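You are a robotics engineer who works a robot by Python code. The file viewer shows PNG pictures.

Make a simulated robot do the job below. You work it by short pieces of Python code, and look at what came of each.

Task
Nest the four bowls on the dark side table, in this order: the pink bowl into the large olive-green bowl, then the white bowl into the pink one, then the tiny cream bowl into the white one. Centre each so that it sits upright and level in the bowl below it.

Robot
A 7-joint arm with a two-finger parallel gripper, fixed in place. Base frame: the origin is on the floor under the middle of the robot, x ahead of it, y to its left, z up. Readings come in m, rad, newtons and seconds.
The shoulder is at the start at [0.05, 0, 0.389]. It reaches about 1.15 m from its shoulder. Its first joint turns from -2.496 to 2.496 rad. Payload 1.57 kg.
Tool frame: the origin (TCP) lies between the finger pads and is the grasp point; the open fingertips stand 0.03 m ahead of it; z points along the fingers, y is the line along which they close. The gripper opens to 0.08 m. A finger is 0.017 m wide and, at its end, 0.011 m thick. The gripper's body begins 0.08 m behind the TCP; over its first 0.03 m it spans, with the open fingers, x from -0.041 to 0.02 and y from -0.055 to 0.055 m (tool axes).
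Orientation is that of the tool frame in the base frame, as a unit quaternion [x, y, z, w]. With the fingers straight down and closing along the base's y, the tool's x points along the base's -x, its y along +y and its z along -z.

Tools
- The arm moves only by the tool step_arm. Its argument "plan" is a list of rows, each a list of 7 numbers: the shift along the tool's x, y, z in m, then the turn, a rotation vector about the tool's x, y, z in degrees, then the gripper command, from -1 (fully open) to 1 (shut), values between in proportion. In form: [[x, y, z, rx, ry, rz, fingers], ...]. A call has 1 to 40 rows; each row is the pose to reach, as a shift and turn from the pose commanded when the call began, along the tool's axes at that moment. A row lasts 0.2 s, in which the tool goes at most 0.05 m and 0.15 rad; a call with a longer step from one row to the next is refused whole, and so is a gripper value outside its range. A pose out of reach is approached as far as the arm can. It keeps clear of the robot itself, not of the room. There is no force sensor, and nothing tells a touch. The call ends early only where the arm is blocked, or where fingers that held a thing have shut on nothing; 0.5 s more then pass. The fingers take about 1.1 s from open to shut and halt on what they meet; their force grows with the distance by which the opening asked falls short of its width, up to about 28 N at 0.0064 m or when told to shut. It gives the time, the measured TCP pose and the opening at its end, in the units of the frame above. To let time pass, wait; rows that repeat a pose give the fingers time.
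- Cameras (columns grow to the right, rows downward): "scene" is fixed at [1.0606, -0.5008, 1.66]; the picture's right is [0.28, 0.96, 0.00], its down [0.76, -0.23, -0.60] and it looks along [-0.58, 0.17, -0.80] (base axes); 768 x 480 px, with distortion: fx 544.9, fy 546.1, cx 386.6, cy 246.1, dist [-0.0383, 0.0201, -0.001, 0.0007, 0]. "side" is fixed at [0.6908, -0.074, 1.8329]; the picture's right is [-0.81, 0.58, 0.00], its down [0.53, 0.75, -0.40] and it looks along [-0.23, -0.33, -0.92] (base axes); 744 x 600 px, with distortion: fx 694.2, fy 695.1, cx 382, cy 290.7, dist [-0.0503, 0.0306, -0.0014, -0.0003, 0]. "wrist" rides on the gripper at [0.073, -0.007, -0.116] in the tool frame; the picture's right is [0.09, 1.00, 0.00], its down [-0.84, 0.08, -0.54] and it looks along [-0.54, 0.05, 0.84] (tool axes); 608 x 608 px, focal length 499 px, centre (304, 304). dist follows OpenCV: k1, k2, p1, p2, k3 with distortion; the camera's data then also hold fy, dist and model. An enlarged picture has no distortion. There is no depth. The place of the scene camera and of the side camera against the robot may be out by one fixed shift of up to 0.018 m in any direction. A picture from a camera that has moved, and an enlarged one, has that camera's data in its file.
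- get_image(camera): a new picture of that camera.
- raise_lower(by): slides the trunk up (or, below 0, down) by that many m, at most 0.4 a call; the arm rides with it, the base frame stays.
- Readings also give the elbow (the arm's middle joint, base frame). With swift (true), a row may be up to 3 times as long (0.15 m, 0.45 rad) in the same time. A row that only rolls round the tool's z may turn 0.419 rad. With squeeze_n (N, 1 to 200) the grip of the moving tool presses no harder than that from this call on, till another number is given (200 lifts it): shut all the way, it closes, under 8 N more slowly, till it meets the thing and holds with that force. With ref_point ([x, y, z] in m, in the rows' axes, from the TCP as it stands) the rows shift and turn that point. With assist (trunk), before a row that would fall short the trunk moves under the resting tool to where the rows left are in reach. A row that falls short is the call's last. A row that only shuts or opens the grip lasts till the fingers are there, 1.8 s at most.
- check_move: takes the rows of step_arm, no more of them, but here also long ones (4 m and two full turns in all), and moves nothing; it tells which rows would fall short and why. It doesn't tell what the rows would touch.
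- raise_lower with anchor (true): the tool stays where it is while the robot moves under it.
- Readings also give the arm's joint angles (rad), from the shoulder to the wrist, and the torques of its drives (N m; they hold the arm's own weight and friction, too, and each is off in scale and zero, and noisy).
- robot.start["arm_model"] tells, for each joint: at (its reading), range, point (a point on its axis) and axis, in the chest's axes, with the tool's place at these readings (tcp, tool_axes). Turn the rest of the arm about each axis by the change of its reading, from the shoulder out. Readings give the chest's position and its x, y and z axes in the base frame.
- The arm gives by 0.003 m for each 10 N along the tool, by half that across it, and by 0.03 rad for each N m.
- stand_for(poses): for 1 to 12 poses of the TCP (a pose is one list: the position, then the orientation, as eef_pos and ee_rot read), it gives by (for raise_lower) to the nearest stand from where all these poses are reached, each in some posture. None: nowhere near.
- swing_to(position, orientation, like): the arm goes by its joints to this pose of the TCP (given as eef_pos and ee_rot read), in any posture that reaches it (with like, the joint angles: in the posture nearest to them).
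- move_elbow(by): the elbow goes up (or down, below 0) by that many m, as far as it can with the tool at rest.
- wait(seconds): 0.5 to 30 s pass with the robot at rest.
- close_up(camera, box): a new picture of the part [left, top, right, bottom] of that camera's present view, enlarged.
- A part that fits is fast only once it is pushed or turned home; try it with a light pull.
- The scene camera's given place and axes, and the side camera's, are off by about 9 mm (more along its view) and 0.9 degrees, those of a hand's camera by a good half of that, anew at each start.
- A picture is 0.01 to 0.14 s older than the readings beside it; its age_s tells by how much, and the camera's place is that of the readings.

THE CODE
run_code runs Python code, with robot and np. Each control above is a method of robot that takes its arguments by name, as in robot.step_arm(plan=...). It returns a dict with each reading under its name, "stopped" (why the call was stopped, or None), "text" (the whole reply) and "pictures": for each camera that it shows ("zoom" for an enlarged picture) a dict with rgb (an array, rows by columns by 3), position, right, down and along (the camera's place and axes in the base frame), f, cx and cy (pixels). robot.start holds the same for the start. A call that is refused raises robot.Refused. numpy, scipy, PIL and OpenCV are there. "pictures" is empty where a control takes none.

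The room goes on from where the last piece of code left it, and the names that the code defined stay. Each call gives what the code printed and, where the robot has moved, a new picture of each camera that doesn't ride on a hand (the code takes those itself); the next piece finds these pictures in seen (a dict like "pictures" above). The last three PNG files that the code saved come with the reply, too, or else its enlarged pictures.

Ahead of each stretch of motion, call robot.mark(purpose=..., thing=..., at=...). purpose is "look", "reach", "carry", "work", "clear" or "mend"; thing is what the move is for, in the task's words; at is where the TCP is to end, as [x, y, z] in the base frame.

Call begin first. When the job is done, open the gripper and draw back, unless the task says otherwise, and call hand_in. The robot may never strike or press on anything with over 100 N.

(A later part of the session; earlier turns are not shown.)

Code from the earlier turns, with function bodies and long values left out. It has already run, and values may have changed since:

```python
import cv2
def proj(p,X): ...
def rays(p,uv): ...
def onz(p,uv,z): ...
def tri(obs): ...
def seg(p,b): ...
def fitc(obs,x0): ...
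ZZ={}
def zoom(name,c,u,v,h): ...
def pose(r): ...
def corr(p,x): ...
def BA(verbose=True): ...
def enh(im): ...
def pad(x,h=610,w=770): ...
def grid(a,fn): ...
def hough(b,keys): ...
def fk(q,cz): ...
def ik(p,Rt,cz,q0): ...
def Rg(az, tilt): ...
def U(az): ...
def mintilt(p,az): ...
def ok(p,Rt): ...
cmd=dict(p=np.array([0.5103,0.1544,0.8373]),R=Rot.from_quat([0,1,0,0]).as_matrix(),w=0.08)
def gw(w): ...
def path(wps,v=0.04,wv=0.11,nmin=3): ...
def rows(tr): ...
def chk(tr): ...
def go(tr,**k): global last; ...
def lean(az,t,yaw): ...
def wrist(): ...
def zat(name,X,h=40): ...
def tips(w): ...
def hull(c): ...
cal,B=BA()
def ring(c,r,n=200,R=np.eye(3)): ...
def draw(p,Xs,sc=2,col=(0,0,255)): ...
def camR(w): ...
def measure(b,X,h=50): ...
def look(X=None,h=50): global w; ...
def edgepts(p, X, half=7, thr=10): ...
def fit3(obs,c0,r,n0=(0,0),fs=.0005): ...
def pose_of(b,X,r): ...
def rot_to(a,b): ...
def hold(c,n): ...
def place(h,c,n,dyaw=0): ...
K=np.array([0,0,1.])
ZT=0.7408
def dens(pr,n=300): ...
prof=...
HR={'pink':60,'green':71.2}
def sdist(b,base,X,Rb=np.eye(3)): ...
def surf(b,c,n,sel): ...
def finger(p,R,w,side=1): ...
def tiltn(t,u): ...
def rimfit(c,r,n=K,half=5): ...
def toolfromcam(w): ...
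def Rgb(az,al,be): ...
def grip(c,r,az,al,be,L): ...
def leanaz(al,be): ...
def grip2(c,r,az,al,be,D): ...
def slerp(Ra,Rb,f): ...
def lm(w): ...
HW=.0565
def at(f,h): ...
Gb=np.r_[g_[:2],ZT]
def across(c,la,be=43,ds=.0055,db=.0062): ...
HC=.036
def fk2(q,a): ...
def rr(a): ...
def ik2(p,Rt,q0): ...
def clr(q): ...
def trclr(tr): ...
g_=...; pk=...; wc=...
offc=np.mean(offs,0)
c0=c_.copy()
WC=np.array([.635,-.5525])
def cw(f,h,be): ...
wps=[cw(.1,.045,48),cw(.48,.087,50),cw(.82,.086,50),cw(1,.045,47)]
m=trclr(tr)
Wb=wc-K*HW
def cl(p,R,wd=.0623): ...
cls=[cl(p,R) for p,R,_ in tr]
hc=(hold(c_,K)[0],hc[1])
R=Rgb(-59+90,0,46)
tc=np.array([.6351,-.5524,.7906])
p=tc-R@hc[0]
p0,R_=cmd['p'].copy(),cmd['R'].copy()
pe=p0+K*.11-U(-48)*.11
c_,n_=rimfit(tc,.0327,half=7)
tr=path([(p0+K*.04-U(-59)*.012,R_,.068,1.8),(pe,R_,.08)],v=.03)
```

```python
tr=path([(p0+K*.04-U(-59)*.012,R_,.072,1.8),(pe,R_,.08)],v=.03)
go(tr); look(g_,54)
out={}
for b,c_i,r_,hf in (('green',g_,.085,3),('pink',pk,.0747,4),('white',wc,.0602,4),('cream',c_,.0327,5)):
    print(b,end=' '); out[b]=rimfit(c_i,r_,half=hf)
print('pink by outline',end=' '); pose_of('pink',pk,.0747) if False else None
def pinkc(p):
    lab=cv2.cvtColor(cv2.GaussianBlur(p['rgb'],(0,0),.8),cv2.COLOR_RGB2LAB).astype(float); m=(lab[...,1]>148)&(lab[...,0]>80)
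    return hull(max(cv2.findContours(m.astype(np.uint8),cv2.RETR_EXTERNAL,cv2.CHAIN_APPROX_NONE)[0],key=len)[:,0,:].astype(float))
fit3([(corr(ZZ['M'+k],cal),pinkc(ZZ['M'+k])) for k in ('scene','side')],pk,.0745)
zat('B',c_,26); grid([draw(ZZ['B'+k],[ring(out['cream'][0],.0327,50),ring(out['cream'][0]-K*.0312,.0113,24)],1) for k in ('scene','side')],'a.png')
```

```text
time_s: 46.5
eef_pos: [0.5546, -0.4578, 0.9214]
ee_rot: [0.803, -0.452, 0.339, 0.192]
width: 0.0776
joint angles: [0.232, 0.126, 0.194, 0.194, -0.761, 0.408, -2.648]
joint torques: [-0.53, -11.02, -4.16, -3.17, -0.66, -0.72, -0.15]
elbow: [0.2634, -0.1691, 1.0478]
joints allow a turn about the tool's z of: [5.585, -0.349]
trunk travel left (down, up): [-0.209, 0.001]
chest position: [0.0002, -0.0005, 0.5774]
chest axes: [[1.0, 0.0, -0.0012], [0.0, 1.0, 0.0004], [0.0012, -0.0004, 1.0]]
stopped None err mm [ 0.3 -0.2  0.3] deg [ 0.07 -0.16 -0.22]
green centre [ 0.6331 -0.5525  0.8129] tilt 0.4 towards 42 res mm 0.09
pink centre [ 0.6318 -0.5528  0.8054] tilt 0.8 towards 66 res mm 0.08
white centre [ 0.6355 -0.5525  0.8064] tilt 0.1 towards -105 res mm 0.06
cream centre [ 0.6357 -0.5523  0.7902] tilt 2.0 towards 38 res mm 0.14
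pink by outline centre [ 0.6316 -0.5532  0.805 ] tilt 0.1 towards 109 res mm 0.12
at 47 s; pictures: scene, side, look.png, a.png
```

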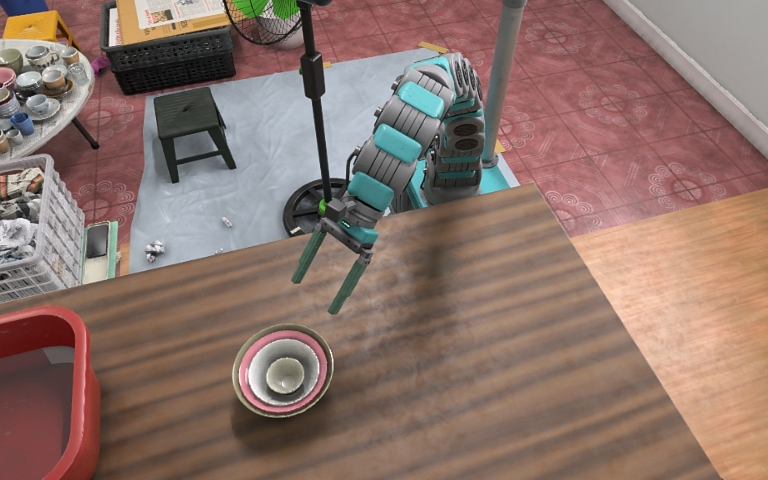

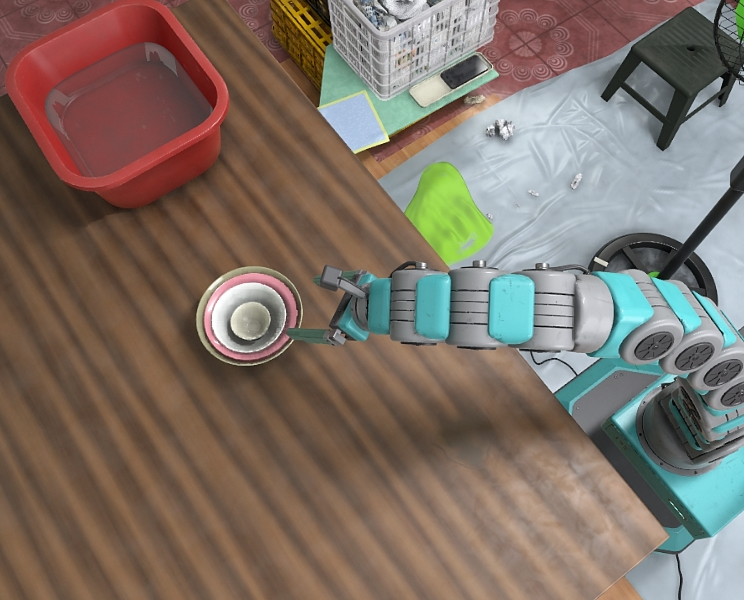

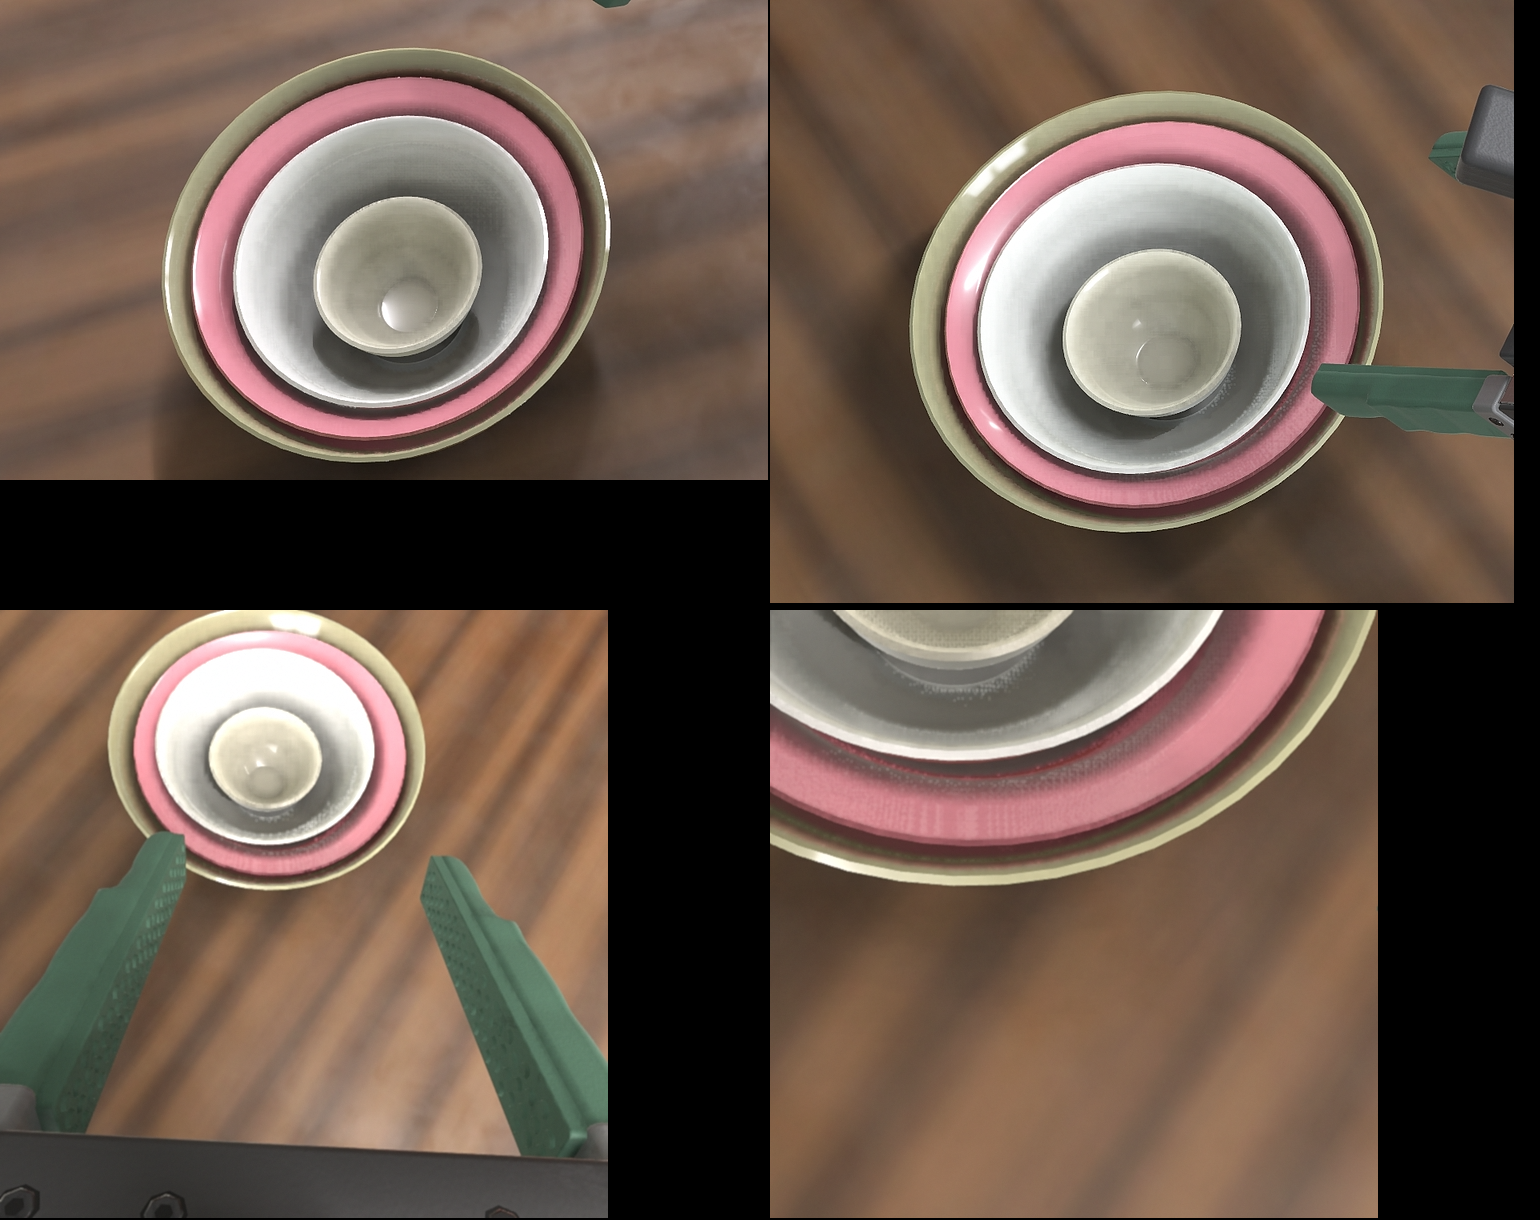

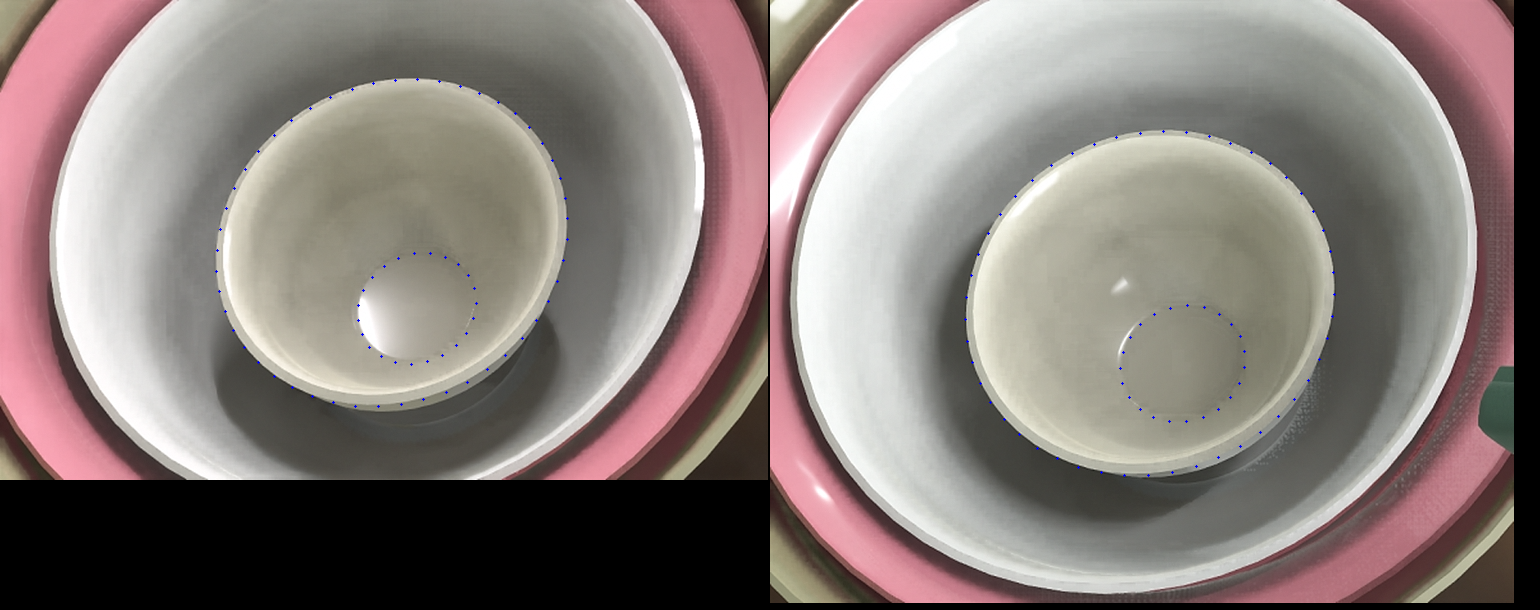

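Request:
hand_in()

```text
Handed in.
```

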